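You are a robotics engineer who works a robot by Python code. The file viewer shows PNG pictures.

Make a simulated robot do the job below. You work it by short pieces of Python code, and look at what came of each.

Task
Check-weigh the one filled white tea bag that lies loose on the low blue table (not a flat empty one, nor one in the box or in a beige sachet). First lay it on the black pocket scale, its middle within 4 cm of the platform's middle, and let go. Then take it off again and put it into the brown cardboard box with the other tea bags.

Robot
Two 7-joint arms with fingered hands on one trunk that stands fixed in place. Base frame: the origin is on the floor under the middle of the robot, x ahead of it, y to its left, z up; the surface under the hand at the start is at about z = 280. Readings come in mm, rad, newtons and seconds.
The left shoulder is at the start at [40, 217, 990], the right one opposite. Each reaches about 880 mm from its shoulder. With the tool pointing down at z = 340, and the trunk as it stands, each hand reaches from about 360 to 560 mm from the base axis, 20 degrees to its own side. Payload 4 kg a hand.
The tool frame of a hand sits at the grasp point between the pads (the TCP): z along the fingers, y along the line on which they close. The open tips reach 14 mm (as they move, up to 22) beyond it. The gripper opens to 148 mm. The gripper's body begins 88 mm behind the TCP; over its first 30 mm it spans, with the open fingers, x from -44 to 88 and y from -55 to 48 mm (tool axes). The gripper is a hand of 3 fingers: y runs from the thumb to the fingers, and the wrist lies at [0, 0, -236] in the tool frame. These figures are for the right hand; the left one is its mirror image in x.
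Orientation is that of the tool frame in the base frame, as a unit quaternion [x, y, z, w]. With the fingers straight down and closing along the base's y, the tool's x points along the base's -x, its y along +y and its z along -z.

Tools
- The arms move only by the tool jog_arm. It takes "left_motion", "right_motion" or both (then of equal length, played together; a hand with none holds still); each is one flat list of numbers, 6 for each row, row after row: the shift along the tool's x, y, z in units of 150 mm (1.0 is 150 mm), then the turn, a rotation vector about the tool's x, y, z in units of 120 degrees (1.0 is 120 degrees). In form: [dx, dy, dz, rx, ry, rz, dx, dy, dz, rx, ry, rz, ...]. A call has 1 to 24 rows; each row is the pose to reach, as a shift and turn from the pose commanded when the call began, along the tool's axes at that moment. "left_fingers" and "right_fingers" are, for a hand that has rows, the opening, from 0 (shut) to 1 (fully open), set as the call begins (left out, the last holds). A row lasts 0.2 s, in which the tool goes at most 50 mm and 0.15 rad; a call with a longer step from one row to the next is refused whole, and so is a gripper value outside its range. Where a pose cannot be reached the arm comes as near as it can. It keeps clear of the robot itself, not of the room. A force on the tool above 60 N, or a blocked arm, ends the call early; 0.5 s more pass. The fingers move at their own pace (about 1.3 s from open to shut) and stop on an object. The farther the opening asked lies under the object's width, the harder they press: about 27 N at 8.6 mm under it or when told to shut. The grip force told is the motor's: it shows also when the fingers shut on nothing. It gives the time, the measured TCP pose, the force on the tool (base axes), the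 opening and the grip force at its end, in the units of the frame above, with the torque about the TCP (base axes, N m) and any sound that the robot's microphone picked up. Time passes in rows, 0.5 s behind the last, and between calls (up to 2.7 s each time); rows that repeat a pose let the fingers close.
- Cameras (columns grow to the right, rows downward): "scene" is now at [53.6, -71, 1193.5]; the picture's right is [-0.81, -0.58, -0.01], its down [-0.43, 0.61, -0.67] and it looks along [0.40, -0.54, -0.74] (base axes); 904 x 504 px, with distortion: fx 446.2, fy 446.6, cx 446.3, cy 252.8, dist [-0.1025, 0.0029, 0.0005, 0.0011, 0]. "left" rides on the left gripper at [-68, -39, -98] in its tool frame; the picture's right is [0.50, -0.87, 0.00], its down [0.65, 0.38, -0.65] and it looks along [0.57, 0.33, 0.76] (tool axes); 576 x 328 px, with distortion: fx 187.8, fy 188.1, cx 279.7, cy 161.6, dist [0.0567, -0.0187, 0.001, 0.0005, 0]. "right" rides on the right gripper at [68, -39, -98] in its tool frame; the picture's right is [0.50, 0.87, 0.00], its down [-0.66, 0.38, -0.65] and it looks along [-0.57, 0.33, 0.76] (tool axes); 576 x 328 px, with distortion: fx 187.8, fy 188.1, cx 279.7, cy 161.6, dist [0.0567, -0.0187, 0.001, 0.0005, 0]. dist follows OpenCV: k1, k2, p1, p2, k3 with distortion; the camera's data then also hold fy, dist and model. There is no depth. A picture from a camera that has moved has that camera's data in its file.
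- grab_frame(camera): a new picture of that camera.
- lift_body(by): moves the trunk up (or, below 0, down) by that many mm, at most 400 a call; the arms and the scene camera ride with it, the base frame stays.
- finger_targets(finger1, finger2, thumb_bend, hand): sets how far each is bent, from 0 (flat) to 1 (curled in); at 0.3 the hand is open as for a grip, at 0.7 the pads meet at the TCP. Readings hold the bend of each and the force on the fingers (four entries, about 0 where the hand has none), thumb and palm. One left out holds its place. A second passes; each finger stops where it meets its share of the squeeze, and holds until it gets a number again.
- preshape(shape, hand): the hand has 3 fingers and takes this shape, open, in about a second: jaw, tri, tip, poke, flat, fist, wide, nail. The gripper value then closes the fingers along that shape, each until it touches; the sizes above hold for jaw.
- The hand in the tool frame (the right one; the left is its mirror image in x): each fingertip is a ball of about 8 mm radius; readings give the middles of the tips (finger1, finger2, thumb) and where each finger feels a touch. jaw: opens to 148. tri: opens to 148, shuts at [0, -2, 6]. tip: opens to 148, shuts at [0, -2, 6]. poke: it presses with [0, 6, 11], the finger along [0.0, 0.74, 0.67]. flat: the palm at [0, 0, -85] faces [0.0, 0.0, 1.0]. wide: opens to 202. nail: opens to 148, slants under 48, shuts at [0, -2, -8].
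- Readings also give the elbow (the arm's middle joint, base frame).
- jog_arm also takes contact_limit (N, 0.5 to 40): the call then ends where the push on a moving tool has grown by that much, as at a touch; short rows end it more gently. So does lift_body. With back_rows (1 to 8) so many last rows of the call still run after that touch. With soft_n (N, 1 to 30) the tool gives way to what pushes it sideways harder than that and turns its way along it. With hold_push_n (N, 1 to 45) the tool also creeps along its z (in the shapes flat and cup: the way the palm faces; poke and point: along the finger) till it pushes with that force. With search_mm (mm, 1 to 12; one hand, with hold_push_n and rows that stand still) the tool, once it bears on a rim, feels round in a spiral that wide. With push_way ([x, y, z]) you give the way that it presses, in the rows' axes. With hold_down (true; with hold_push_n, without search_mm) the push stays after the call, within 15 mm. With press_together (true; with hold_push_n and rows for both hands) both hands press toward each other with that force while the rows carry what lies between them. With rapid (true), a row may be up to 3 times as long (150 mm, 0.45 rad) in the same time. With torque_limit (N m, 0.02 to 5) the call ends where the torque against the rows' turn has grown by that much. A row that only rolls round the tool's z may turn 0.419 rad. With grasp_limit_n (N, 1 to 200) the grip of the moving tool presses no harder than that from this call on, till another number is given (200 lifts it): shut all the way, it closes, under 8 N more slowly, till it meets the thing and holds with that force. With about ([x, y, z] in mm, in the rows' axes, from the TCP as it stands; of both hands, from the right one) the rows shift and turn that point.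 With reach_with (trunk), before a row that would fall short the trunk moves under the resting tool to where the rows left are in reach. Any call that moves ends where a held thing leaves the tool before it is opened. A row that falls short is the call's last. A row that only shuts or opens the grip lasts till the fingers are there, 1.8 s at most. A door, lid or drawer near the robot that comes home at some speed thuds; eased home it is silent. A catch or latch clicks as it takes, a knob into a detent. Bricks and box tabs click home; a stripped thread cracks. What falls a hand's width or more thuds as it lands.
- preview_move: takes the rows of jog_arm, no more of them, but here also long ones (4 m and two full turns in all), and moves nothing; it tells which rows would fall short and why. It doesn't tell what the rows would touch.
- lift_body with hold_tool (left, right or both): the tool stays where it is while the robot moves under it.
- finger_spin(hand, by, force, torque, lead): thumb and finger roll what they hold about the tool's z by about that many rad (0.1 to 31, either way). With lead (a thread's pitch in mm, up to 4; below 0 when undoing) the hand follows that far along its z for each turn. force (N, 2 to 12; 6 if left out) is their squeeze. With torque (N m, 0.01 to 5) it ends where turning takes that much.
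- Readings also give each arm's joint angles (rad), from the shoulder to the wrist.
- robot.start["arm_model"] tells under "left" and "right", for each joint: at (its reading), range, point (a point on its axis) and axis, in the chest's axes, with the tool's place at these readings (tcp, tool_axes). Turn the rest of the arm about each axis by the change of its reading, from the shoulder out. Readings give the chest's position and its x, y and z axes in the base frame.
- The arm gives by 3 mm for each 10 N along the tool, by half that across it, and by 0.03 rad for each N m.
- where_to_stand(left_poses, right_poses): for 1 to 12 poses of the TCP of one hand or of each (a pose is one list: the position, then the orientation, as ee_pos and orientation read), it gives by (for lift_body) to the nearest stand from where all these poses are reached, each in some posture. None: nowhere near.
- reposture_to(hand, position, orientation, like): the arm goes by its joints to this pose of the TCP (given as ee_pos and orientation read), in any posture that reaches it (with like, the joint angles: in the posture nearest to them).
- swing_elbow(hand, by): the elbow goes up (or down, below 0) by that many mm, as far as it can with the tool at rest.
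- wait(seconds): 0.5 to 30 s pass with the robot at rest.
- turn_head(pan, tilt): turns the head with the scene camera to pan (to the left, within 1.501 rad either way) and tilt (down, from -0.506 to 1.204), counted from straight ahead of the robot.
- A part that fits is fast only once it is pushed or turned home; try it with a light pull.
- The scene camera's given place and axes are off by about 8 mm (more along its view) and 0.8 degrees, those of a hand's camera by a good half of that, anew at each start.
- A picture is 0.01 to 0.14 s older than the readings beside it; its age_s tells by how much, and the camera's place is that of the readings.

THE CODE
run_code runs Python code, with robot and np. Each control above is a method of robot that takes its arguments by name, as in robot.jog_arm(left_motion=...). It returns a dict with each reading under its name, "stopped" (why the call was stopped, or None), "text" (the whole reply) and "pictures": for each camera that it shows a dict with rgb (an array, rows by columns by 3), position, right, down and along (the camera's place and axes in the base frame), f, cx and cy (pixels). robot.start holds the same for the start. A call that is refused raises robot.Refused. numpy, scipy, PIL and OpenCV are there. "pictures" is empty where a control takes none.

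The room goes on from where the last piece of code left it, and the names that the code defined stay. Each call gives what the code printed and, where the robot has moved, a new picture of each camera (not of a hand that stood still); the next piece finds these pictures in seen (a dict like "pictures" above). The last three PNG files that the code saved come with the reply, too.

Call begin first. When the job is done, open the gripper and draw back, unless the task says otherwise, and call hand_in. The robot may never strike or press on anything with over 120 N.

Request:
begin()

```text
The code runs in /workdir/runs/start0.
time_s: 0.0
left_ee_pos: [311.0, -26.2, 624.4]
left_orientation: [-0.001, 1.0, 0.001, 0.001]
left_ft_force: [1.1, -0.7, 0.2]
left_moment: [0.0, 0.0, -0.01]
left_width: 148.0
left_grasp_force: 0.0
left_shape: jaw
left_bend: [0.3, 0.3, 0.3]
left_finger forces: [0.0, 0.0, 0.1, 0.0, 0.0, 0.1]
left_fingertips: [[-70.8, 41.4, 6.7], [71.2, 40.8, 6.2], [-0.3, -82.3, 5.8]]
left_joint angles: [1.41, 0.124, -1.878, 2.037, 1.77, -1.616, -2.264]
left_elbow: [398.0, 229.8, 925.0]
right_ee_pos: [311.6, -419.8, 632.1]
right_orientation: [0.0, 1.0, -0.001, 0.001]
right_ft_force: [-0.4, 1.2, -0.1]
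right_moment: [-0.03, -0.03, 0.0]
right_width: 147.9
right_grasp_force: 0.0
right_shape: jaw
right_bend: [0.3, 0.3, 0.3]
right_finger forces: [0.0, 0.0, 0.0, 0.0, 0.0, 0.1]
right_fingertips: [[70.9, 41.5, 5.8], [-70.7, 40.9, 5.8], [-0.1, -82.0, 6.4]]
right_joint angles: [0.031, 0.841, 0.119, 2.138, 2.831, 2.855, 0.668]
right_elbow: [74.8, -490.8, 747.8]
trunk travel left (down, up): [-160.0, 346.0]
chest position: [-13.6, -0.8, 991.7]
chest axes: [[0.9999, -0.0004, 0.0125], [0.0004, 1.0, 0.0012], [-0.0125, -0.0012, 0.9999]]
head pan, tilt: [-0.951, 0.845]
at 0 s; pictures: scene, right, left
```

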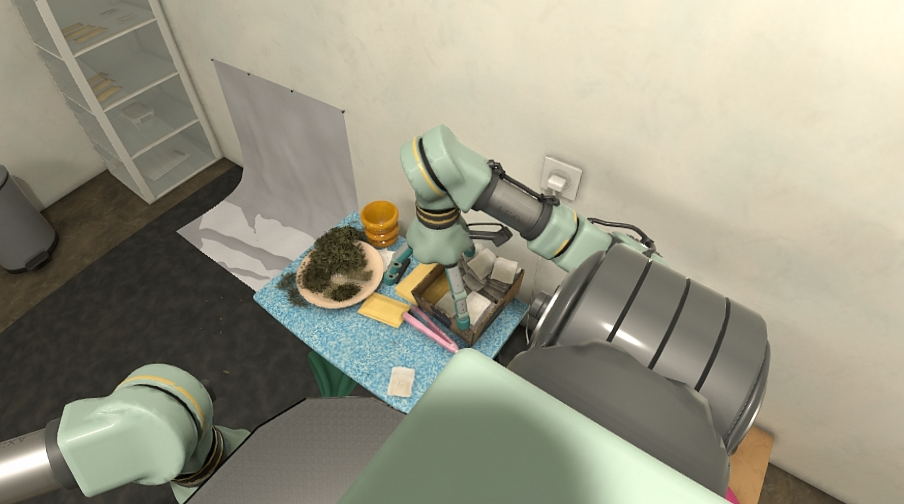

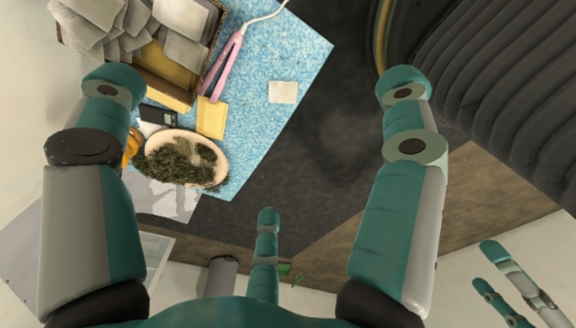

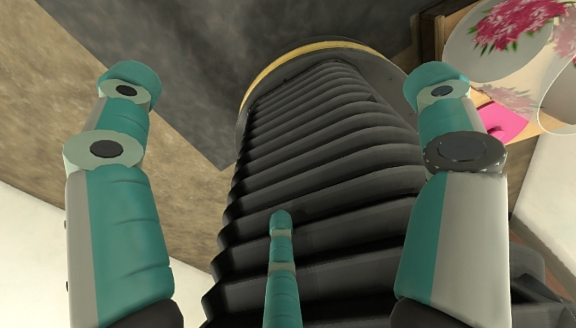

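```python
import cv2
from PIL import Image
s=robot.start
print(s.keys())
for k,v in s['pictures'].items():
    print(k,{a:(b if a!='rgb' else b.shape) for a,b in v.items()})
print(s['arm_model'])
def zoom(img,box,sc,name):
    x0,y0,x1,y1=box
    im=cv2.resize(img[y0:y1,x0:x1],None,fx=sc,fy=sc,interpolation=cv2.INTER_CUBIC)
    Image.fromarray(im).save(name)
zoom(s['pictures']['scene']['rgb'],(240,180,560,430),4,'a.png')
zoom(s['pictures']['right']['rgb'],(40,0,350,230),4,'b.png')
```

```text
dict_keys(['stopped', 'text', 'time_s', 'left_ee_pos', 'left_orientation', 'left_ft_force', 'left_moment', 'left_width', 'left_grasp_force', 'left_shape', 'left_bend', 'left_finger forces', 'left_fingertips', 'left_joint angles', 'left_elbow', 'right_ee_pos', 'right_orientation', 'right_ft_force', 'right_moment', 'right_width', 'right_grasp_force', 'right_shape', 'right_bend', 'right_finger forces', 'right_fingertips', 'right_joint angles', 'right_elbow', 'trunk travel left (down, up)', 'chest position', 'chest axes', 'head pan, tilt', 'pictures', 'arm_model'])
scene {'position': array([  53.6,  -71. , 1193.5]), 'right': array([-0.8139, -0.5809, -0.0109]), 'down': array([-0.4258,  0.6092, -0.669 ]), 'along': array([ 0.3952, -0.5399, -0.7432]), 'f': 446.2, 'cx': 446.3, 'cy': 252.8, 'fy': 446.6, 'dist': array([-0.1025,  0.0029,  0.0005,  0.0011,  0.    ]), 'model': 'radial', 'age_s': 0.045, 'rgb': (504, 904, 3)}
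right {'position': array([ 241.4, -457.7,  729.9]), 'right': array([-5.006e-01,  8.657e-01, -1.000e-04]), 'down': array([0.6551, 0.3788, 0.6537]), 'along': array([ 0.566 ,  0.3271, -0.7567]), 'f': 187.8, 'cx': 279.7, 'cy': 161.6, 'fy': 188.1, 'dist': array([ 0.0567, -0.0187,  0.001 ,  0.0005,  0.    ]), 'model': 'radial', 'age_s': 0.037, 'rgb': (328, 576, 3)}
left {'position': array([378.3, -66.1, 722.1]), 'right': array([-0.501 , -0.8654, -0.0012]), 'down': array([-0.6552,  0.3785,  0.6538]), 'along': array([-0.5653,  0.3284, -0.7567]), 'f': 187.8, 'cx': 279.7, 'cy': 161.6, 'fy': 188.1, 'dist': array([ 0.0567, -0.0187,  0.001 ,  0.0005,  0.    ]), 'model': 'radial', 'age_s': 0.036, 'rgb': (328, 576, 3)}
{'left': {'at': [1.4104, 0.12392, -1.8771, 2.03645, 1.76924, -1.61617, -2.26299], 'range': [[-1.15192, 2.96706], [-0.40143, 2.56563], [-2.56563, 2.56563], [0.03491, 2.51327], [-2.86234, 2.86234], [-2.86234, 2.86234], [-3.00197, 3.00197]], 'point': [[52.4, 147.6, -2.2], [52.4, 217.7, -2.3], [159.5, 231.3, -21.0], [411.3, 234.4, -74.2], [404.5, 144.8, -101.4], [332.5, -25.4, -140.3], [331.2, -25.5, -195.3]], 'axis': [[0.0, -1.0, 0.0012], [0.1721, 0.0012, 0.9851], [-0.9775, -0.1234, 0.1709], [-0.2008, 0.2981, -0.9332], [0.3815, 0.9012, 0.2058], [-0.5409, 0.6669, 0.5125], [0.024, 0.0013, 0.9997]], 'slides': [False, False, False, False, False, False, False], 'tcp': [326.8, -25.7, -375.9], 'tool_axes': [[-0.9997, -0.0006, 0.024], [-0.0006, 1.0, -0.0012], [-0.024, -0.0013, -0.9997]]}, 'right': {'at': [0.03124, 0.84073, 0.11868, 2.1389, 2.8311, 2.85484, 0.66794], 'range': [[-1.15192, 2.96706], [-0.40143, 2.56563], [-2.56563, 2.56563], [0.03491, 2.51327], [-2.86234, 2.86234], [-2.86234, 2.86234], [-3.00197, 3.00197]], 'point': [[52.4, -145.2, -1.9], [52.4, -215.4, -1.8], [53.7, -297.1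, -74.7], [86.7, -490.2, -241.8], [176.7, -480.6, -217.1], [333.3, -417.3, -132.4], [332.0, -417.5, -187.4]], 'axis': [[0.0, -1.0, 0.0012], [-0.9998, 0.0, -0.0187], [0.0125, -0.746, -0.6658], [-0.1322, -0.6613, 0.7384], [0.8288, 0.3349, 0.4483], [0.6674, 0.5352, -0.5179], [-0.024, -0.0029, -0.9997]], 'slides': [False, False, False, False, False, False, False], 'tcp': [327.6, -418.0, -368.0], 'tool_axes': [[-0.9997, -0.0004, 0.024], [-0.0004, 1.0, -0.0029], [-0.024, -0.0029, -0.9997]]}}
at 0 s; pictures: a.png, b.png
```

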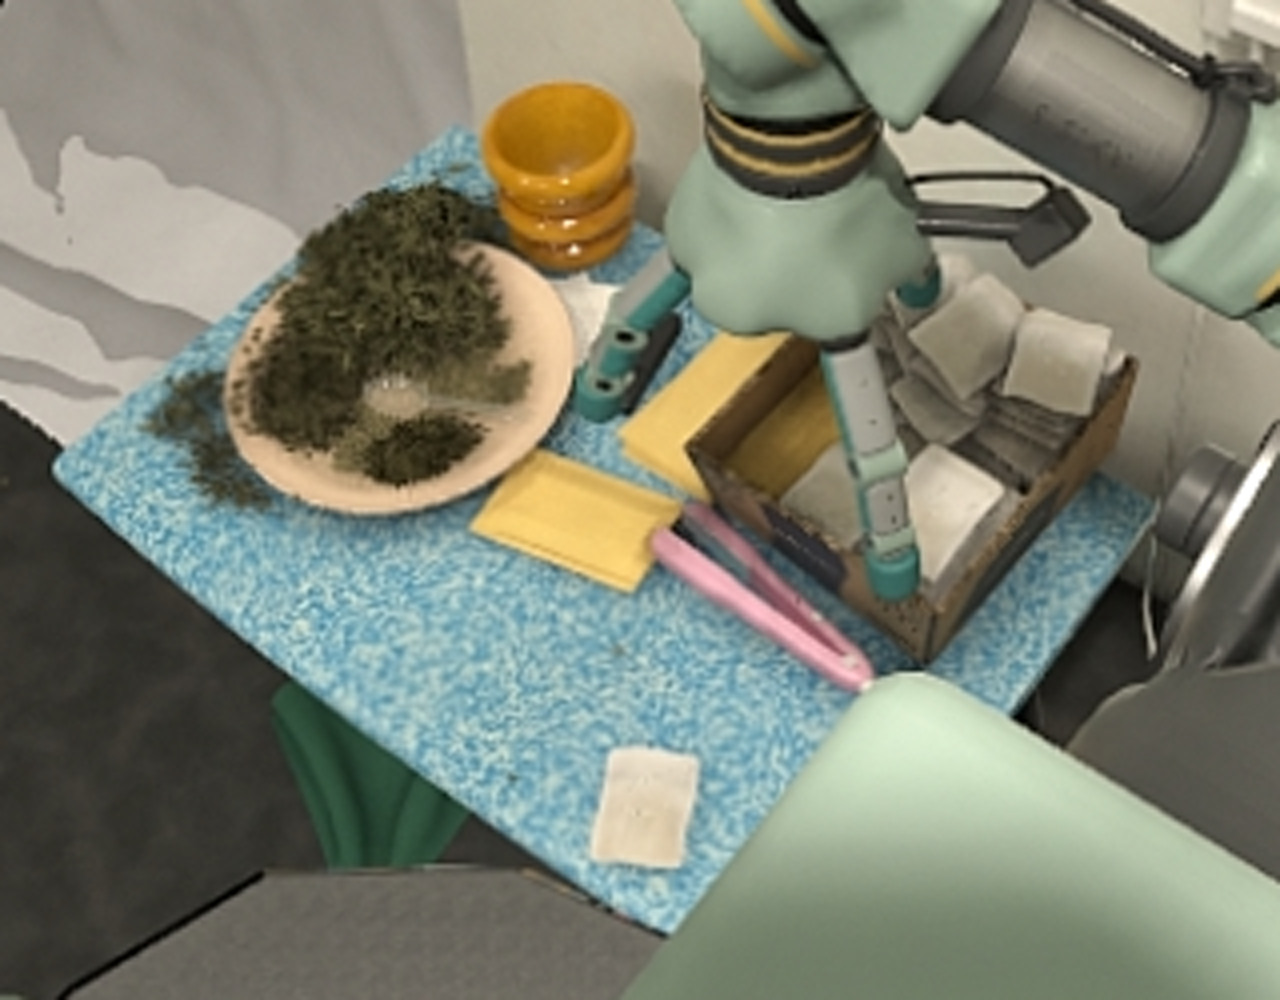

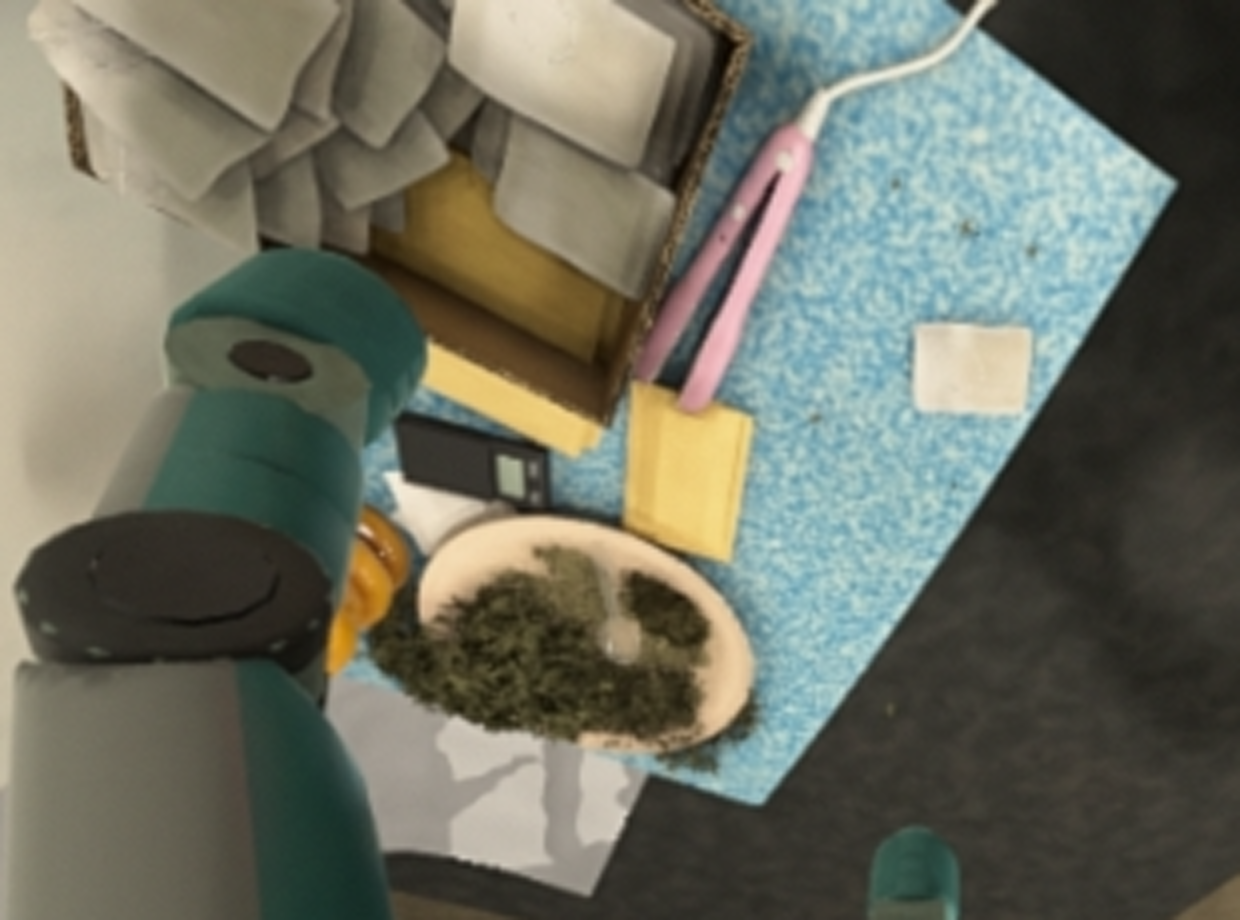

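```python
from scipy.spatial.transform import Rotation as Rot
def ray(p,u,v):
    K=np.array([[p['f'],0,p['cx']],[0,p.get('fy',p['f']),p['cy']],[0,0,1.]])
    xy=cv2.undistortPointsIter(np.array([[[u,v]]],float),K,np.array(p['dist'],float),None,None,(3,100,1e-9))[0,0]
    d=xy[0]*np.array(p['right'])+xy[1]*np.array(p['down'])+np.array(p['along'])
    return np.array(p['position'],float),d/np.linalg.norm(d)
def onz(p,u,v,z):
    o,d=ray(p,u,v); return o+d*(z-o[2])/d[2]
def tri(*obs):
    A=np.zeros((3,3));b=np.zeros(3);rs=[]
    for p,u,v in obs:
        o,d=ray(p,u,v);M=np.eye(3)-np.outer(d,d);A+=M;b+=M@o;rs.append((o,M))
    x=np.linalg.solve(A,b)
    return x.round(1),[round(float(np.linalg.norm(M@(x-o))),1) for o,M in rs]
def proj(p,X):
    X=np.atleast_2d(X)-np.array(p['position'])
    c=np.stack([X@p['right'],X@p['down'],X@p['along']],1).astype(float)
    K=np.array([[p['f'],0,p['cx']],[0,p.get('fy',p['f']),p['cy']],[0,0,1.]])
    return cv2.projectPoints(c,np.zeros(3),np.zeros(3),K,np.array(p['dist'],float))[0][:,0]
S0=s['pictures']['scene'];R0=s['pictures']['right']
def sc(x,y): return (S0,240+x/4-0.375,180+y/4-0.375)
def rc(x,y): return (R0,40+x/4-0.375,y/4-0.375)
print('bag',tri(sc(645,807),rc(972,368)))
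print('table corner',tri(sc(55,465),rc(765,803)))
print('sachet c',tri(sc(635,590),rc(752,415)),tri(sc(472,527),rc(730,562)))
print('box corner',tri(sc(688,447),rc(610,428)),tri(sc(935,600),rc(748,35)))
print('iron',tri(sc(850,663),rc(785,160)))
for n,pt in dict(b1=(918,325),b2=(1030,328),b3=(1025,413),b4=(916,410),s1=(395,415),s2=(550,450),s3=(552,510),s4=(403,478),tc=(1178,183)).items():
    print(n,onz(*rc(*pt),285).round())
```

```text
bag (array([ 391.5, -366.3,  281.2]), [7.7, 7.7])
table corner (array([ 869.6, -324.4,  265.1]), [6.2, 6.2])
sachet c (array([ 487.1, -471.4,  277.8]), [7.5, 7.5]) (array([ 603.3, -448.5,  273.2]), [6.5, 6.5])
box corner (array([ 489.9, -531.6,  353.6]), [5.9, 5.9]) (array([ 297.3, -509.1,  398.7]), [8.7, 8.7])
iron (array([ 344.6, -496.5,  303.6]), [7.3, 7.3])
b1 [ 377. -407.  285.]
b2 [ 347. -351.  285.]
b3 [ 390. -326.  285.]
b4 [ 421. -385.  285.]
s1 [ 584. -654.  285.]
s2 [ 561. -571.  285.]
s3 [ 605. -562.  285.]
s4 [ 628. -647.  285.]
tc [ 252. -325.  285.]
at 0 s; pictures: none, as the robot has not moved
```

```python
last=dict(s)
def upd(r):
    global last
    last.update({k:v for k,v in r.items() if k!='pictures'})
    return r
def pose(h='right'):
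    return np.array(last[h+'_ee_pos'],float),Rot.from_quat(last[h+'_orientation'])
def brief(r,h='right'):
    for k in ['stopped','time_s',h+'_ee_pos',h+'_orientation',h+'_ft_force',h+'_width',h+'_grasp_force',h+'_finger forces',h+'_joint angles',h+'_elbow','chest position']:
        print(k,r.get(k),end=' | ')
    print()
    ex=[l for l in r['text'].split('\n') if not any(l.startswith(x) for x in ['left_','right_','time_s','chest','trunk travel','head pan'])]
    print(ex)
Rdown=Rot.from_quat([0,1,0,0])
def Rtool(yaw,tilt=0,az=0):
    # yaw (deg) about base z from the standard down pose; then fingers leaned by tilt toward azimuth az
    a=np.radians(az); ax=np.array([np.sin(a),-np.cos(a),0])
    return Rot.from_rotvec(ax*np.radians(tilt))*Rot.from_euler('z',yaw,degrees=True)*Rdown
print(Rtool(0,30,0).apply([0,0,1]))
for tilt in [0,15,25,35,45,55]:
    for yaw in [-35,-125,55,0,-90]:
        q=Rtool(yaw,tilt,-35).as_quat()
        try:
            r=robot.where_to_stand(right_poses=[[595,-610,305]+list(map(float,q))])
            print(tilt,yaw,r['text'][:150])
        except Exception as e: print(e)
```

```text
[ 0.5        0.        -0.8660254]
0 -35 by: None
0 -125 by: None
0 55 by: None
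0 0 by: None
0 -90 by: None
15 -35 by: None
15 -125 by: None
15 55 by: None
15 0 by: None
15 -90 by: None
25 -35 by: None
25 -125 by: None
25 55 by: None
25 0 by: None
25 -90 by: None
35 -35 by: None
35 -125 by: None
35 55 by: None
35 0 by: None
35 -90 by: None
45 -35 by: None
45 -125 by: None
45 55 by: None
45 0 by: None
45 -90 by: None
55 -35 by: None
55 -125 by: None
55 55 by: None
55 0 by: None
55 -90 by: None
at 0 s; pictures: scene
```

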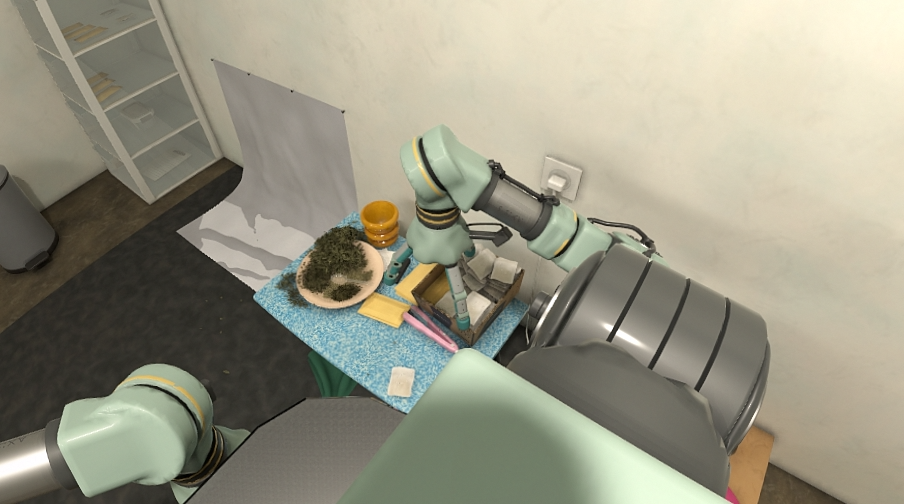

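```python
def wts(p,R,h='right'):
    r=robot.where_to_stand(**{h+'_poses':[list(map(float,p))+list(map(float,R.as_quat()))]})
    return r
r=wts([385,-368,290],Rdown);print({k:v for k,v in r.items()})
for p in [[385,-368,290],[450,-450,300],[500,-500,300],[550,-560,300],[575,-590,300]]:
    print(p,[ (t,wts(p,Rtool(-35,t,-35)).get('by')) for t in [0,20,40,55]])
```

```text
{'stopped': None, 'text': 'by: -100.0', 'by': -100.0, 'pictures': {}}
[385, -368, 290] [(0, -100.0), (20, -100.0), (40, -100.0), (55, -100.0)]
[450, -450, 300] [(0, -100.0), (20, -100.0), (40, -100.0), (55, -100.0)]
[500, -500, 300] [(0, None), (20, -100.0), (40, -100.0), (55, -100.0)]
[550, -560, 300] [(0, None), (20, None), (40, None), (55, None)]
[575, -590, 300] [(0, None), (20, None), (40, None), (55, None)]
at 0 s; pictures: scene
```

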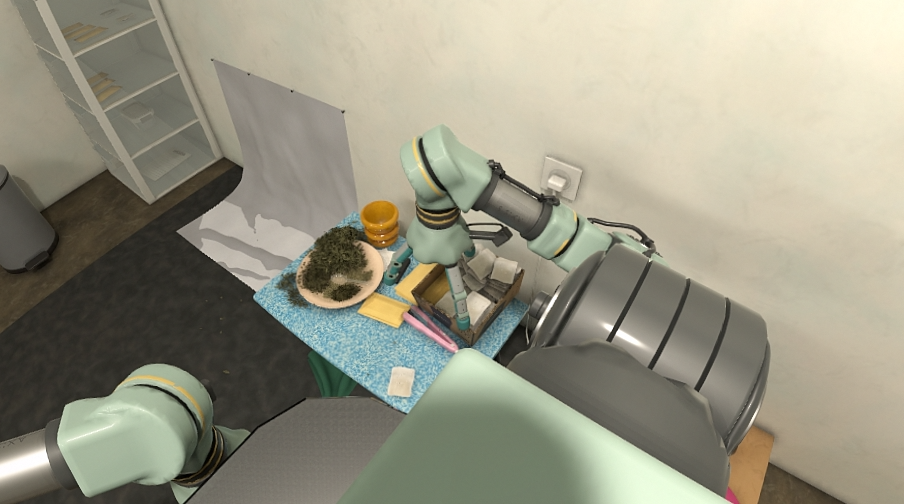

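```python
def mkrows(p1,R1,h='right',step=30,astep=0.1,hold=0,p0=None,R0_=None,n=None):
    pc,Rc=pose(h)
    d=Rc.inv().apply(np.array(p1,float)-pc); w=(Rc.inv()*R1).as_rotvec()
    if n is None: n=max(1,int(np.ceil(max(np.linalg.norm(d)/step,np.linalg.norm(w)/astep))))
    rows=[]
    for i in range(1,n+1):
        rows.append(list(d*i/n/150)+list(w*i/n/np.radians(120)))
    rows+= [rows[-1]]*hold
    return rows
def flat(rows): return [float(x) for r in rows for x in r]
def goto(p1,R1=None,h='right',step=30,astep=0.1,hold=1,fingers=None,quiet=False,**kw):
    if R1 is None: R1=pose(h)[1]
    while True:
        rows=mkrows(p1,R1,h,step,astep,hold)
        a={h+'_motion':flat(rows[:24])}
        if fingers is not None: a[h+'_fingers']=fingers
        r=upd(robot.jog_arm(**a,**kw))
        if r['stopped'] or len(rows)<=24: break
    if not quiet: brief(r,h)
    return r
def prev(p1,R1,h='right',n=None):
    rows=mkrows(p1,R1,h,hold=0,n=n)
    if len(rows)>24: rows=mkrows(p1,R1,h,n=24)
    return robot.preview_move(**{h+'_motion':flat(rows)})['text']
print(prev([470,-330,600],Rdown))
r=goto([470,-330,600],Rdown)
```

```text
every row is in reach
right fingertips at the last pose, as now bent (base frame): [[399.0, -288.0, 593.0], [541.0, -288.0, 593.0], [470.0, -411.0, 593.0]]
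stopped None | time_s 2.7 | right_ee_pos [469.8, -329.0, 599.2] | right_orientation [0.0, 1.0, -0.001, 0.001] | right_ft_force [-0.3, -0.4, 0.1] | right_width 147.9 | right_grasp_force 0.0 | right_finger forces [0.1, 0.0, 0.0, 0.0, 0.0, 0.1] | right_joint angles [0.527, 0.525, -0.278, 1.667, 2.609, 2.756, 0.693] | right_elbow [226.9, -392.0, 726.7] | chest position [-11.0, -1.9, 991.0] | 
["right joints allow a turn about the tool's z of: [2.269, -3.84]"]
at 3 s; pictures: scene, right
```

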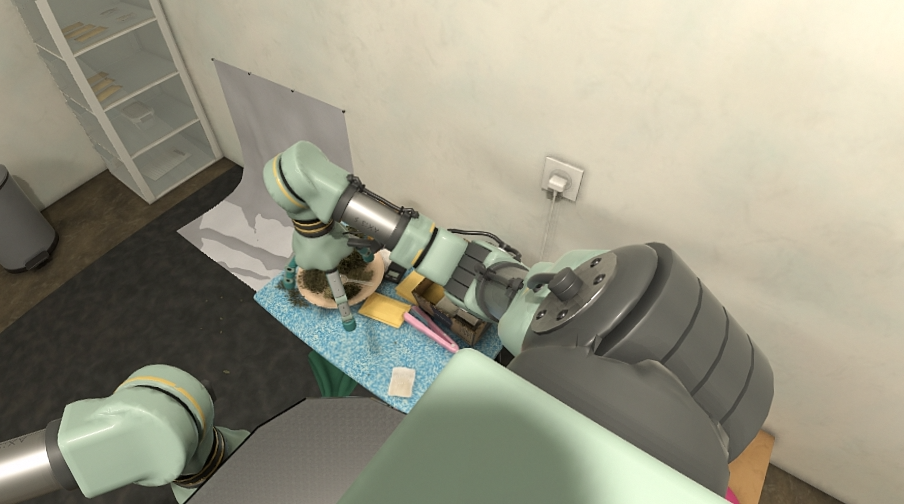

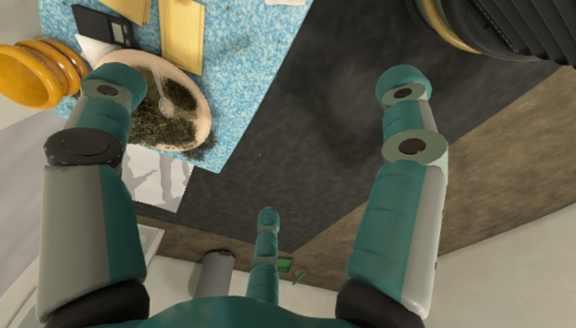

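```python
V=[dict(seen)]
print(prev([470,-450,540],Rtool(-70)))
r=goto([470,-450,540],Rtool(-70))
```

```text
every row is in reach
right fingertips at the last pose, as now bent (base frame): [[484.0, -369.0, 533.0], [533.0, -503.0, 533.0], [393.0, -478.0, 534.0]]
stopped None | time_s 5.8 | right_ee_pos [471.5, -449.6, 539.8] | right_orientation [0.573, 0.82, 0.001, -0.002] | right_ft_force [0.0, -0.4, -0.2] | right_width 147.9 | right_grasp_force 0.0 | right_finger forces [0.0, 0.0, 0.0, 0.1, 0.0, 0.0] | right_joint angles [0.504, 0.319, 0.325, 1.337, 2.269, 2.501, 1.403] | right_elbow [232.9, -341.5, 704.7] | chest position [-11.0, -2.0, 991.2] | 
["right joints allow a turn about the tool's z of: [1.92, -4.887]"]
at 6 s; pictures: scene, right
```

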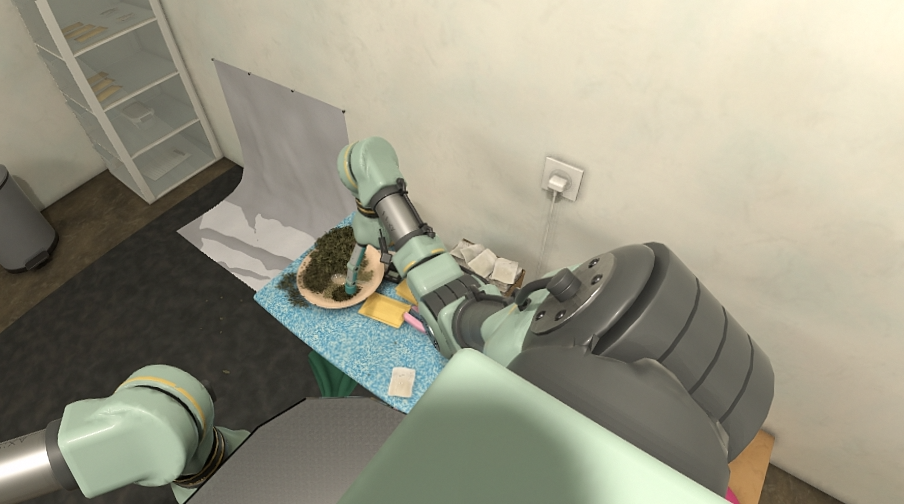

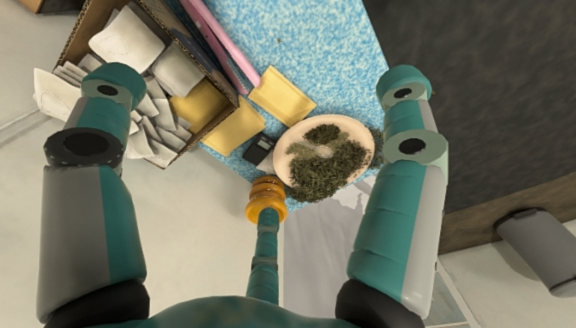

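```python
V.append(dict(seen))
zoom(V[0]['right']['rgb'],(40,0,220,120),7,'a.png')
zoom(V[1]['right']['rgb'],(170,90,350,220),7,'b.png')
zoom(R0['rgb'],(100,60,280,180),7,'c.png')
```

```text
at 6 s; pictures: a.png, b.png, c.png
```

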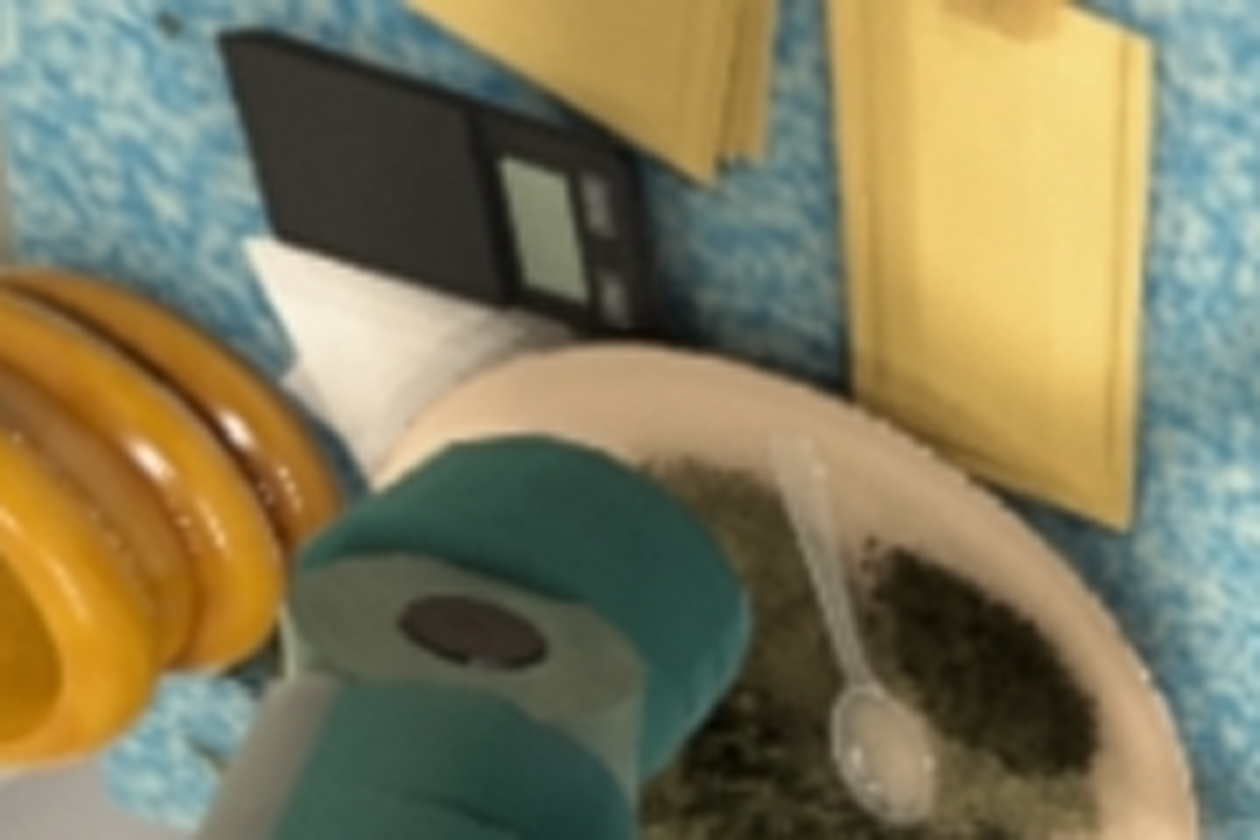

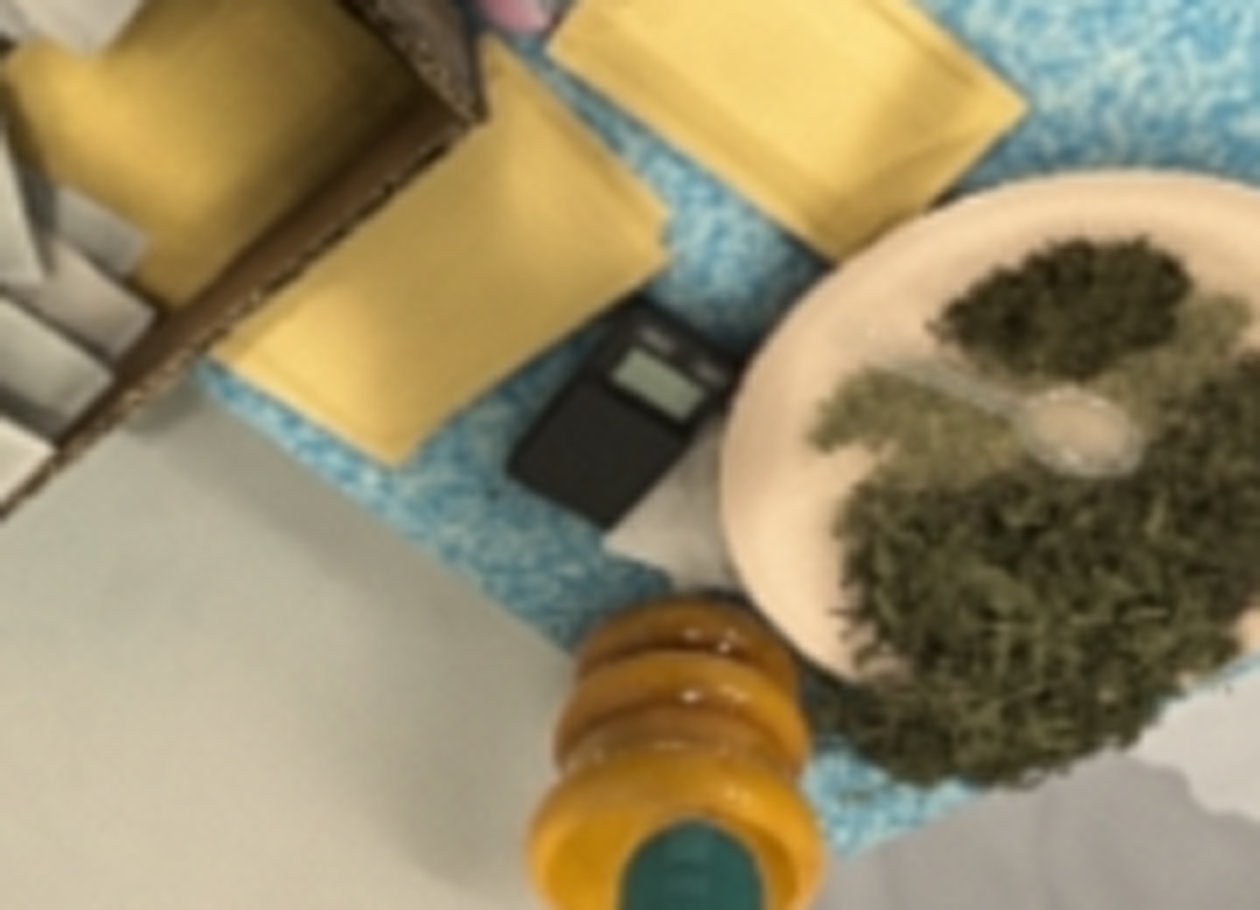

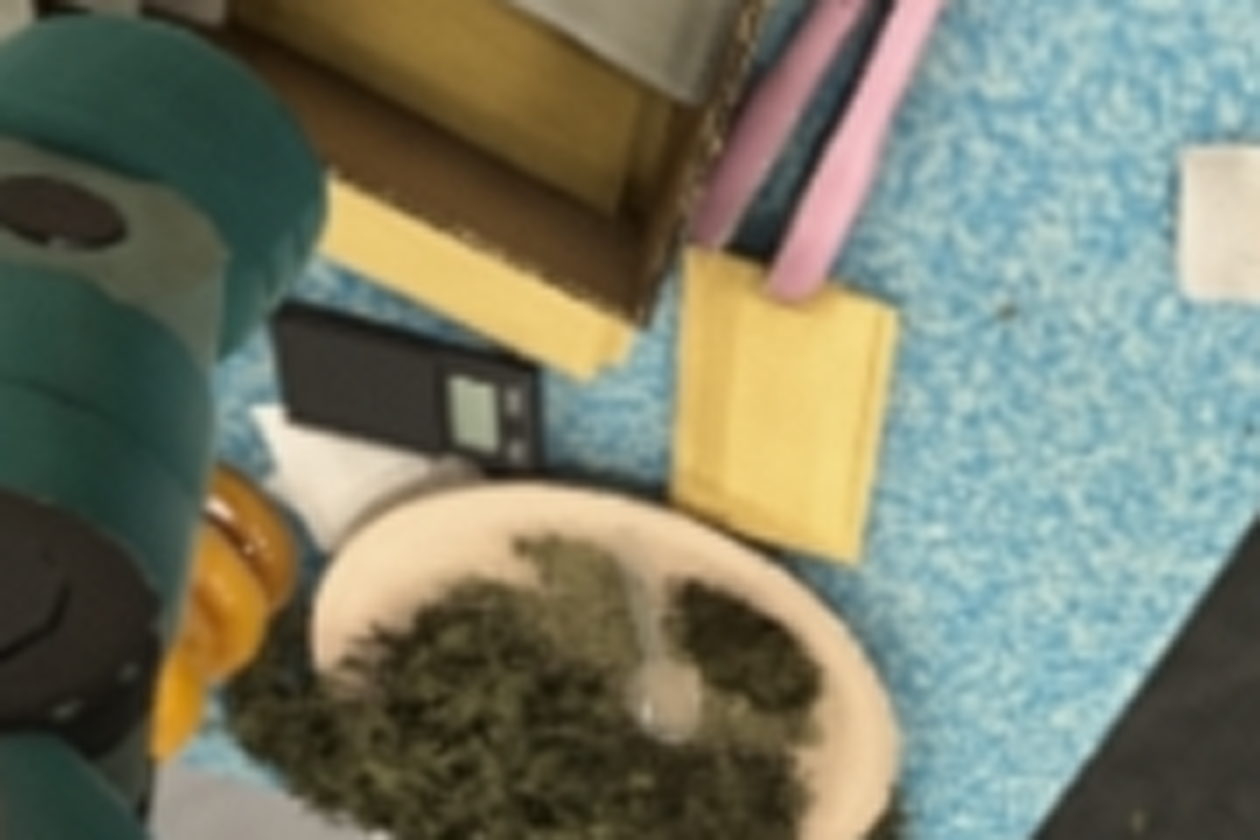

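```python
def Z(p,x0,y0,k): return lambda x,y:(p,x0+(x+.5)/k-.5,y0+(y+.5)/k-.5)
A=Z(V[0]['right'],40,0,7);B=Z(V[1]['right'],170,90,7);C=Z(R0,100,60,7)
print('display c',tri(A(545,228),B(658,383),C(473,413)))
print('plat far-near corner',tri(A(218,38),B(507,470),C(272,318)))
print('plat far-far corner',tri(A(275,235),B(605,528),C(288,418)))
print('plat disp-near',tri(A(465,108),B(582,377),C(435,358)))
print('plat disp-far',tri(A(503,303),B(685,437),C(443,455)))
print('scale front near',tri(A(632,150),B(638,298),C(540,370)))
print('sachet corner',tri(A(1130,530),B(1028,105),C(860,563)))
print('stack corner',tri(A(712,185),B(668,258),C(590,380)))
print('box corner',tri(B(478,122),C(643,328)))
print('spoon',tri(A(885,755),B(1082,430),C(668,700)))
print('empty corner',tri(A(245,240),B(603,542),C(250,408)))
am=s['arm_model']['right']
AT=np.array(am['at']);PT=np.array(am['point']);AX=np.array(am['axis']);AX/=np.linalg.norm(AX,axis=1)[:,None];RG=np.array(am['range'])
def fk(q,cp=None,ca=None):
    if cp is None: cp=np.array(last['chest position']);
    if ca is None: ca=np.array(last['chest axes'])
    R=np.eye(3);t=np.zeros(3);pts=[]
    for i in range(7):
        pts.append(R@PT[i]+t)
        Ri=Rot.from_rotvec(AX[i]*(q[i]-AT[i])).as_matrix()
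        t=R@(PT[i]-Ri@PT[i])+t;R=R@Ri
    p=R@np.array(am['tcp'])+t;T=R@np.array(am['tool_axes']).T
    return ca.T@p+cp,Rot.from_matrix(ca.T@T),np.array(pts)@ca+cp
p,R,pts=fk(last['right_joint angles']);print(p,R.as_quat(),pts.round(),last['chest axes'])
print(np.linalg.norm(pts[1]-pts[3]),np.linalg.norm(pts[3]-pts[5]),np.linalg.norm(pts[5]-p))
```

```text
display c (array([ 581.1, -583.9,  295.4]), [5.3, 7.8, 3.2])
plat far-near corner (array([ 573.3, -644.6,  300.7]), [6.4, 8.9, 3.0])
plat far-far corner (array([ 613.7, -638.5,  298.2]), [5.9, 8.3, 2.8])
plat disp-near (array([ 560.7, -596.5,  302.2]), [5.5, 7.5, 2.7])
plat disp-far (array([ 601.2, -589.6,  299.8]), [6.2, 8.4, 2.7])
scale front near (array([ 554.3, -567.8,  293. ]), [5.0, 6.9, 2.6])
sachet corner (array([ 581.4, -444.6,  288. ]), [5.7, 7.4, 2.3])
stack corner (array([ 552.6, -553. ,  288.7]), [6.1, 7.8, 2.5])
box corner (array([ 462.8, -522.3,  381.3]), [3.8, 3.8])
spoon (array([ 690. , -492.9,  288.5]), [5.1, 7.9, 2.9])
empty corner (array([ 627.3, -655.4,  283.6]), [5.5, 9.1, 4.2])
[ 477.54284128 -449.09520283  532.25758548] [ 0.57235287  0.81997419 -0.0020044  -0.00710715] [[  41. -147.  990.]
 [  41. -217.  990.]
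 [  91. -252.  899.]
 [ 232. -341.  702.]
 [ 317. -381.  704.]
 [ 481. -450.  768.]
 [ 480. -450.  713.]] [[0.9999, 0.0, 0.0116], [0.0, 1.0, 0.001], [-0.0116, -0.001, 0.9999]]
366.447335688879 279.44600703125445 235.66238523017313
at 6 s; pictures: none, as the robot has not moved
```

```python
from scipy.optimize import least_squares
# correction of model: rotate about the shoulder to match the readings
def fk2(q,cz=None):
    cp=np.array(last['chest position'],float)
    if cz is not None: cp[2]=cz
    ca=Rot.from_euler('y',-0.024).as_matrix().T
    return fk(q,cp,ca)
p,R,pts=fk2(last['right_joint angles']);print(p,R.as_quat(),last['right_ee_pos'])
p,R,pts=fk2(s['right_joint angles']);print(p,R.as_quat(),s['right_ee_pos'])
# wrist distance versus elbow
for q4 in [0.035,0.1,0.2,0.3,0.4,0.5,0.6,0.8]:
    q=np.array(last['right_joint angles']);q[3]=q4
    p,R,pts=fk2(q);w=p-236*R.apply([0,0,1]);print(q4,np.linalg.norm(w-pts[1]).round(1),(w-pts[5]).round(1))
def ik(p1,R1,q0,cz=831):
    def f(q):
        p,R,_=fk2(q,cz);return np.r_[p-p1,(R*R1.inv()).as_rotvec()*200,(q-q0)*0.3]
    r=least_squares(f,np.clip(q0,RG[:,0]+.03,RG[:,1]-.03),bounds=(RG[:,0]+.02,RG[:,1]-.02))
    return r.x,np.linalg.norm(r.fun[:3]),np.linalg.norm(r.fun[3:6])/200
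q0=np.array(last['right_joint angles'])
for tilt in [25,30,35,40,45]:
    for yaw in [-126,54,-6,114]:
        q,e,ea=ik(np.array([587,-617,305.]),Rtool(yaw,tilt,-36),q0)
        print(tilt,yaw,q.round(2),round(e,1),round(ea,3))
```

```text
[ 483.20635192 -449.55934931  538.78305226] [ 0.5723627   0.81999795  0.00113411 -0.00173732] [471.5, -449.6, 539.8]
[ 325.25446072 -420.29620261  631.08474536] [ 3.53618690e-04  9.99998757e-01 -1.50152365e-03 -3.26179558e-04] [311.6, -419.8, 632.1]
0.035 644.1 [ 0.3 -0.1  0.1]
0.1 645.4 [ 0.3 -0.1  0.1]
0.2 646.0 [ 0.3 -0.1  0.1]
0.3 645.0 [ 0.3 -0.1  0.2]
0.4 642.4 [ 0.2 -0.1  0.2]
0.5 638.3 [ 0.2 -0.1  0.2]
0.6 632.6 [ 0.2 -0.1  0.3]
0.8 616.6 [ 0.2 -0.1  0.3]
25 -126 [0.92 0.47 1.11 0.19 2.28 0.81 2.81] 6.6 0.022
25 54 [ 0.88  0.5   0.6   0.19  2.73  0.83 -0.26] 6.6 0.022
25 -6 [0.89 0.49 0.67 0.19 2.67 0.83 0.78] 6.6 0.022
25 114 [1.22 0.26 2.55 0.91 2.84 0.3  2.98] 24.0 0.334
30 -126 [0.82 0.43 0.83 0.33 2.61 0.82 2.8 ] 0.0 0.0
30 54 [ 0.79  0.47  0.53  0.33  2.84  0.83 -0.26] 0.0 0.0
30 -6 [0.8  0.47 0.55 0.33 2.83 0.83 0.79] 0.0 0.0
30 114 [1.21 0.27 2.55 0.89 2.84 0.34 2.98] 19.6 0.264
35 -126 [0.74 0.34 0.93 0.56 2.64 0.82 2.69] 0.0 0.0
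35 54 [ 0.68  0.4   0.61  0.56  2.84  0.85 -0.29] 0.0 0.0
35 -6 [0.68 0.4  0.61 0.56 2.84 0.84 0.75] 0.0 0.0
35 114 [1.19 0.28 2.55 0.87 2.84 0.38 2.98] 15.3 0.195
40 -126 [0.7  0.28 1.01 0.67 2.69 0.75 2.6 ] 0.0 0.0
40 54 [ 0.63  0.34  0.71  0.67  2.84  0.77 -0.34] 0.0 0.0
40 -6 [0.63 0.34 0.71 0.67 2.84 0.77 0.71] 0.0 0.0
40 114 [1.17 0.3  2.55 0.85 2.84 0.42 2.98] 11.0 0.127
45 -126 [0.68 0.23 1.1  0.73 2.79 0.65 2.49] 0.0 0.0
45 54 [ 0.63  0.26  0.92  0.73  2.84  0.67 -0.5 ] 0.0 0.0
45 -6 [0.63 0.26 0.92 0.73 2.84 0.67 0.55] 0.0 0.0
45 114 [1.15 0.31 2.55 0.82 2.84 0.47 2.98] 6.9 0.061
at 6 s; pictures: none, as the robot has not moved
```

```python
r=goto([400,-380,540],Rtool(0),quiet=True)
V.append(dict(right=robot.grab_frame(camera='right')['pictures']['right']))
r=upd(robot.lift_body(by=-160,hold_tool='right'));brief(r);print(r['left_ee_pos'],r['trunk travel left (down, up)'])
```

```text
stopped None | time_s 10.9 | right_ee_pos [400.0, -381.2, 540.5] | right_orientation [0.001, 1.0, -0.001, 0.001] | right_ft_force [0.0, 0.1, 0.4] | right_width 147.9 | right_grasp_force 0.0 | right_finger forces [0.1, 0.0, 0.0, 0.0, 0.0, 0.0] | right_joint angles [0.393, 0.785, -0.211, 1.941, 2.81, 2.838, 0.759] | right_elbow [171.2, -469.0, 659.6] | chest position [-10.5, -1.9, 892.4] | 
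['right hand out of reach, approached as far as the arm can: row 1']
[310.8, -27.8, 523.2] [-59.0, 447.0]
at 11 s; pictures: scene, right, left
```

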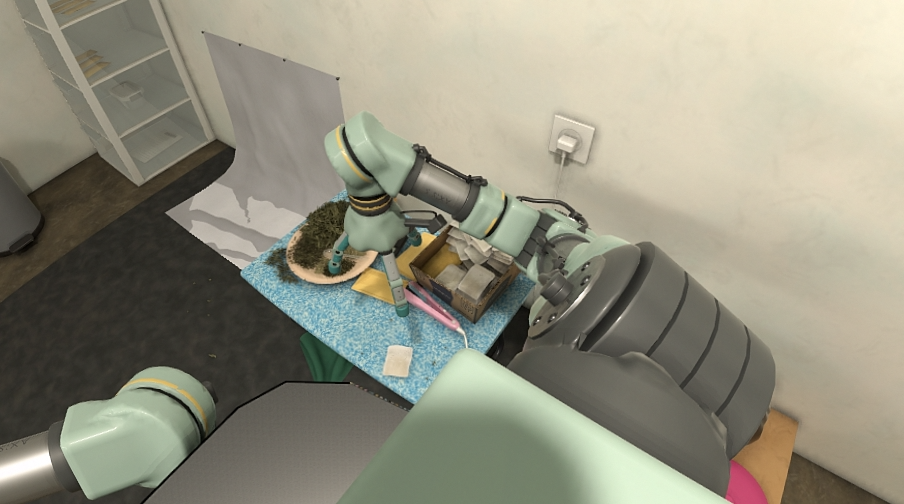

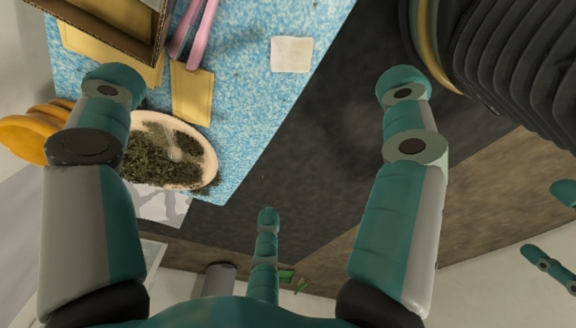

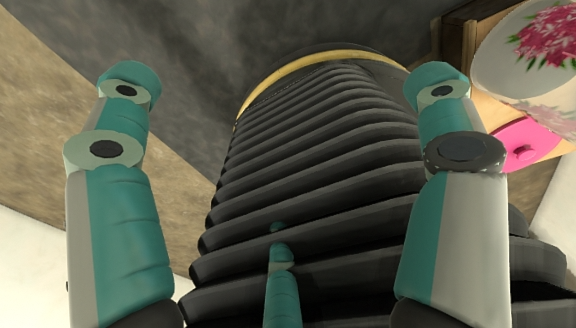

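```python
V.append(dict(seen))
Rg=Rtool(35,37,-55)
print(prev([390,-375,490],Rg))
r=goto([390,-375,490],Rg)
V.append(dict(right=robot.grab_frame(camera='right')['pictures']['right']))
r=upd(robot.lift_body(by=-59));brief(r);print(r['left_ee_pos'],r['trunk travel left (down, up)'])
```

```text
every row is in reach
right fingertips at the last pose, as now bent (base frame): [[314.0, -391.0, 460.0], [430.0, -309.0, 459.0], [429.0, -431.0, 533.0]]
stopped None | time_s 13.2 | right_ee_pos [388.7, -373.4, 488.7] | right_orientation [-0.285, 0.905, -0.303, 0.092] | right_ft_force [0.3, -0.1, 0.2] | right_width 147.9 | right_grasp_force 0.1 | right_finger forces [0.1, 0.1, 0.1, 0.1, 0.1, 0.0] | right_joint angles [0.291, 0.813, -0.726, 2.204, 2.313, 2.52, 0.721] | right_elbow [136.7, -469.0, 638.9] | chest position [-10.4, -1.1, 888.9] | 
["right joints allow a turn about the tool's z of: [3.142, -4.538]"]
stopped None | time_s 14.6 | right_ee_pos [388.6, -373.6, 433.9] | right_orientation [-0.286, 0.905, -0.302, 0.094] | right_ft_force [0.2, -0.5, -0.2] | right_width 147.9 | right_grasp_force 0.1 | right_finger forces [0.0, 0.0, 0.0, 0.1, 0.1, 0.0] | right_joint angles [0.291, 0.819, -0.728, 2.21, 2.318, 2.517, 0.73] | right_elbow [134.4, -469.6, 583.1] | chest position [-10.4, -1.5, 832.9] | 
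[]
[311.8, -26.8, 467.8] [0.0, 506.0]
at 15 s; pictures: scene, right, left
```

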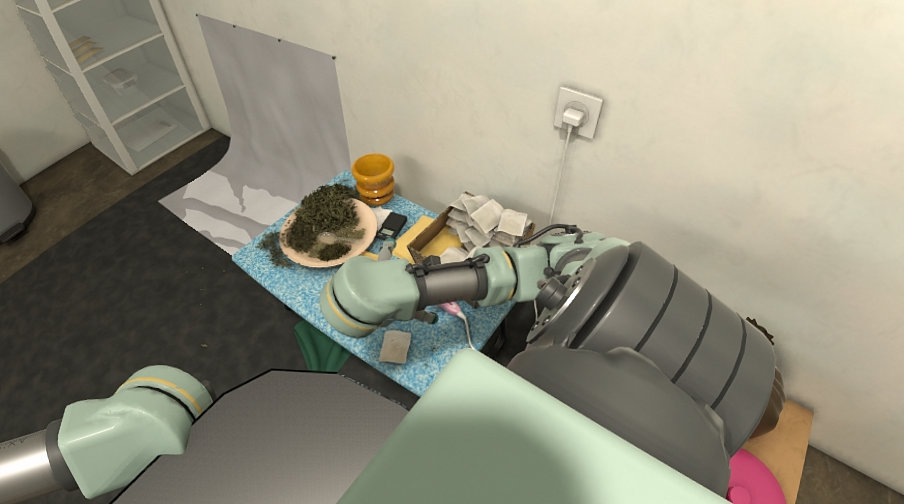

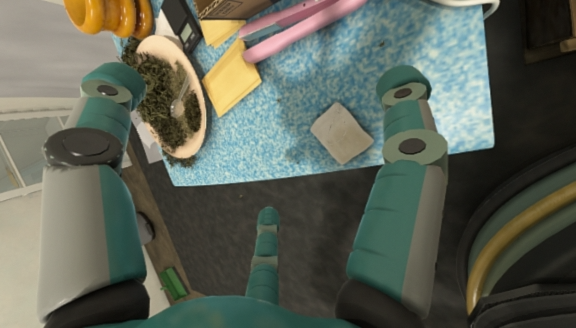

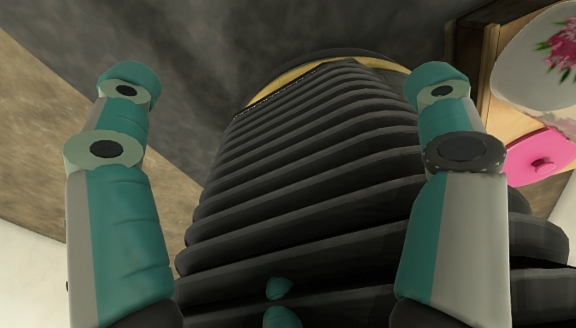

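```python
V.append(dict(seen))
for k in last:
    if k.startswith('left'): print(k,last[k])
pl,Rl=pose('left')
print(prev([420,100,520],Rl,'left'))
r=goto([420,100,520],Rl,'left')
zoom(V[-1]['scene']['rgb'],(320,140,550,290),6,'a.png')
zoom(V[-1]['right']['rgb'],(280,80,400,180),8,'b.png')
```

```text
left_ee_pos [311.8, -26.8, 467.8]
left_orientation [-0.001, 1.0, 0.001, 0.002]
left_ft_force [-0.2, -0.5, 0.2]
left_moment [0.0, 0.03, -0.01]
left_width 148.0
left_grasp_force 0.1
left_shape jaw
left_bend [0.3, 0.3, 0.3]
left_finger forces [0.1, 0.0, 0.1, 0.0, 0.0, 0.1]
left_fingertips [[-70.8, 41.4, 6.7], [71.2, 40.8, 6.2], [-0.3, -82.3, 5.8]]
left_joint angles [1.412, 0.122, -1.88, 2.046, 1.768, -1.618, -2.25]
left_elbow [401.2, 233.7, 765.6]
every row is in reach
left fingertips at the last pose, as now bent (base frame): [[491.0, 141.0, 510.0], [349.0, 141.0, 510.0], [420.0, 18.0, 510.0]]
stopped None | time_s 17.0 | left_ee_pos [420.7, 99.5, 515.9] | left_orientation [-0.001, 1.0, 0.001, 0.001] | left_ft_force [0.8, -0.3, -0.4] | left_width 148.0 | left_grasp_force 0.1 | left_finger forces [0.0, 0.0, 0.1, 0.0, 0.0, 0.0] | left_joint angles [1.518, 0.501, -1.792, 1.96, 1.93, -1.63, -2.749] | left_elbow [373.6, 366.7, 809.1] | chest position [-10.3, -1.1, 832.9] | 
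["left joints allow a turn about the tool's z of: [0.349, -6.109]"]
at 17 s; pictures: scene, left, a.png, b.png
```

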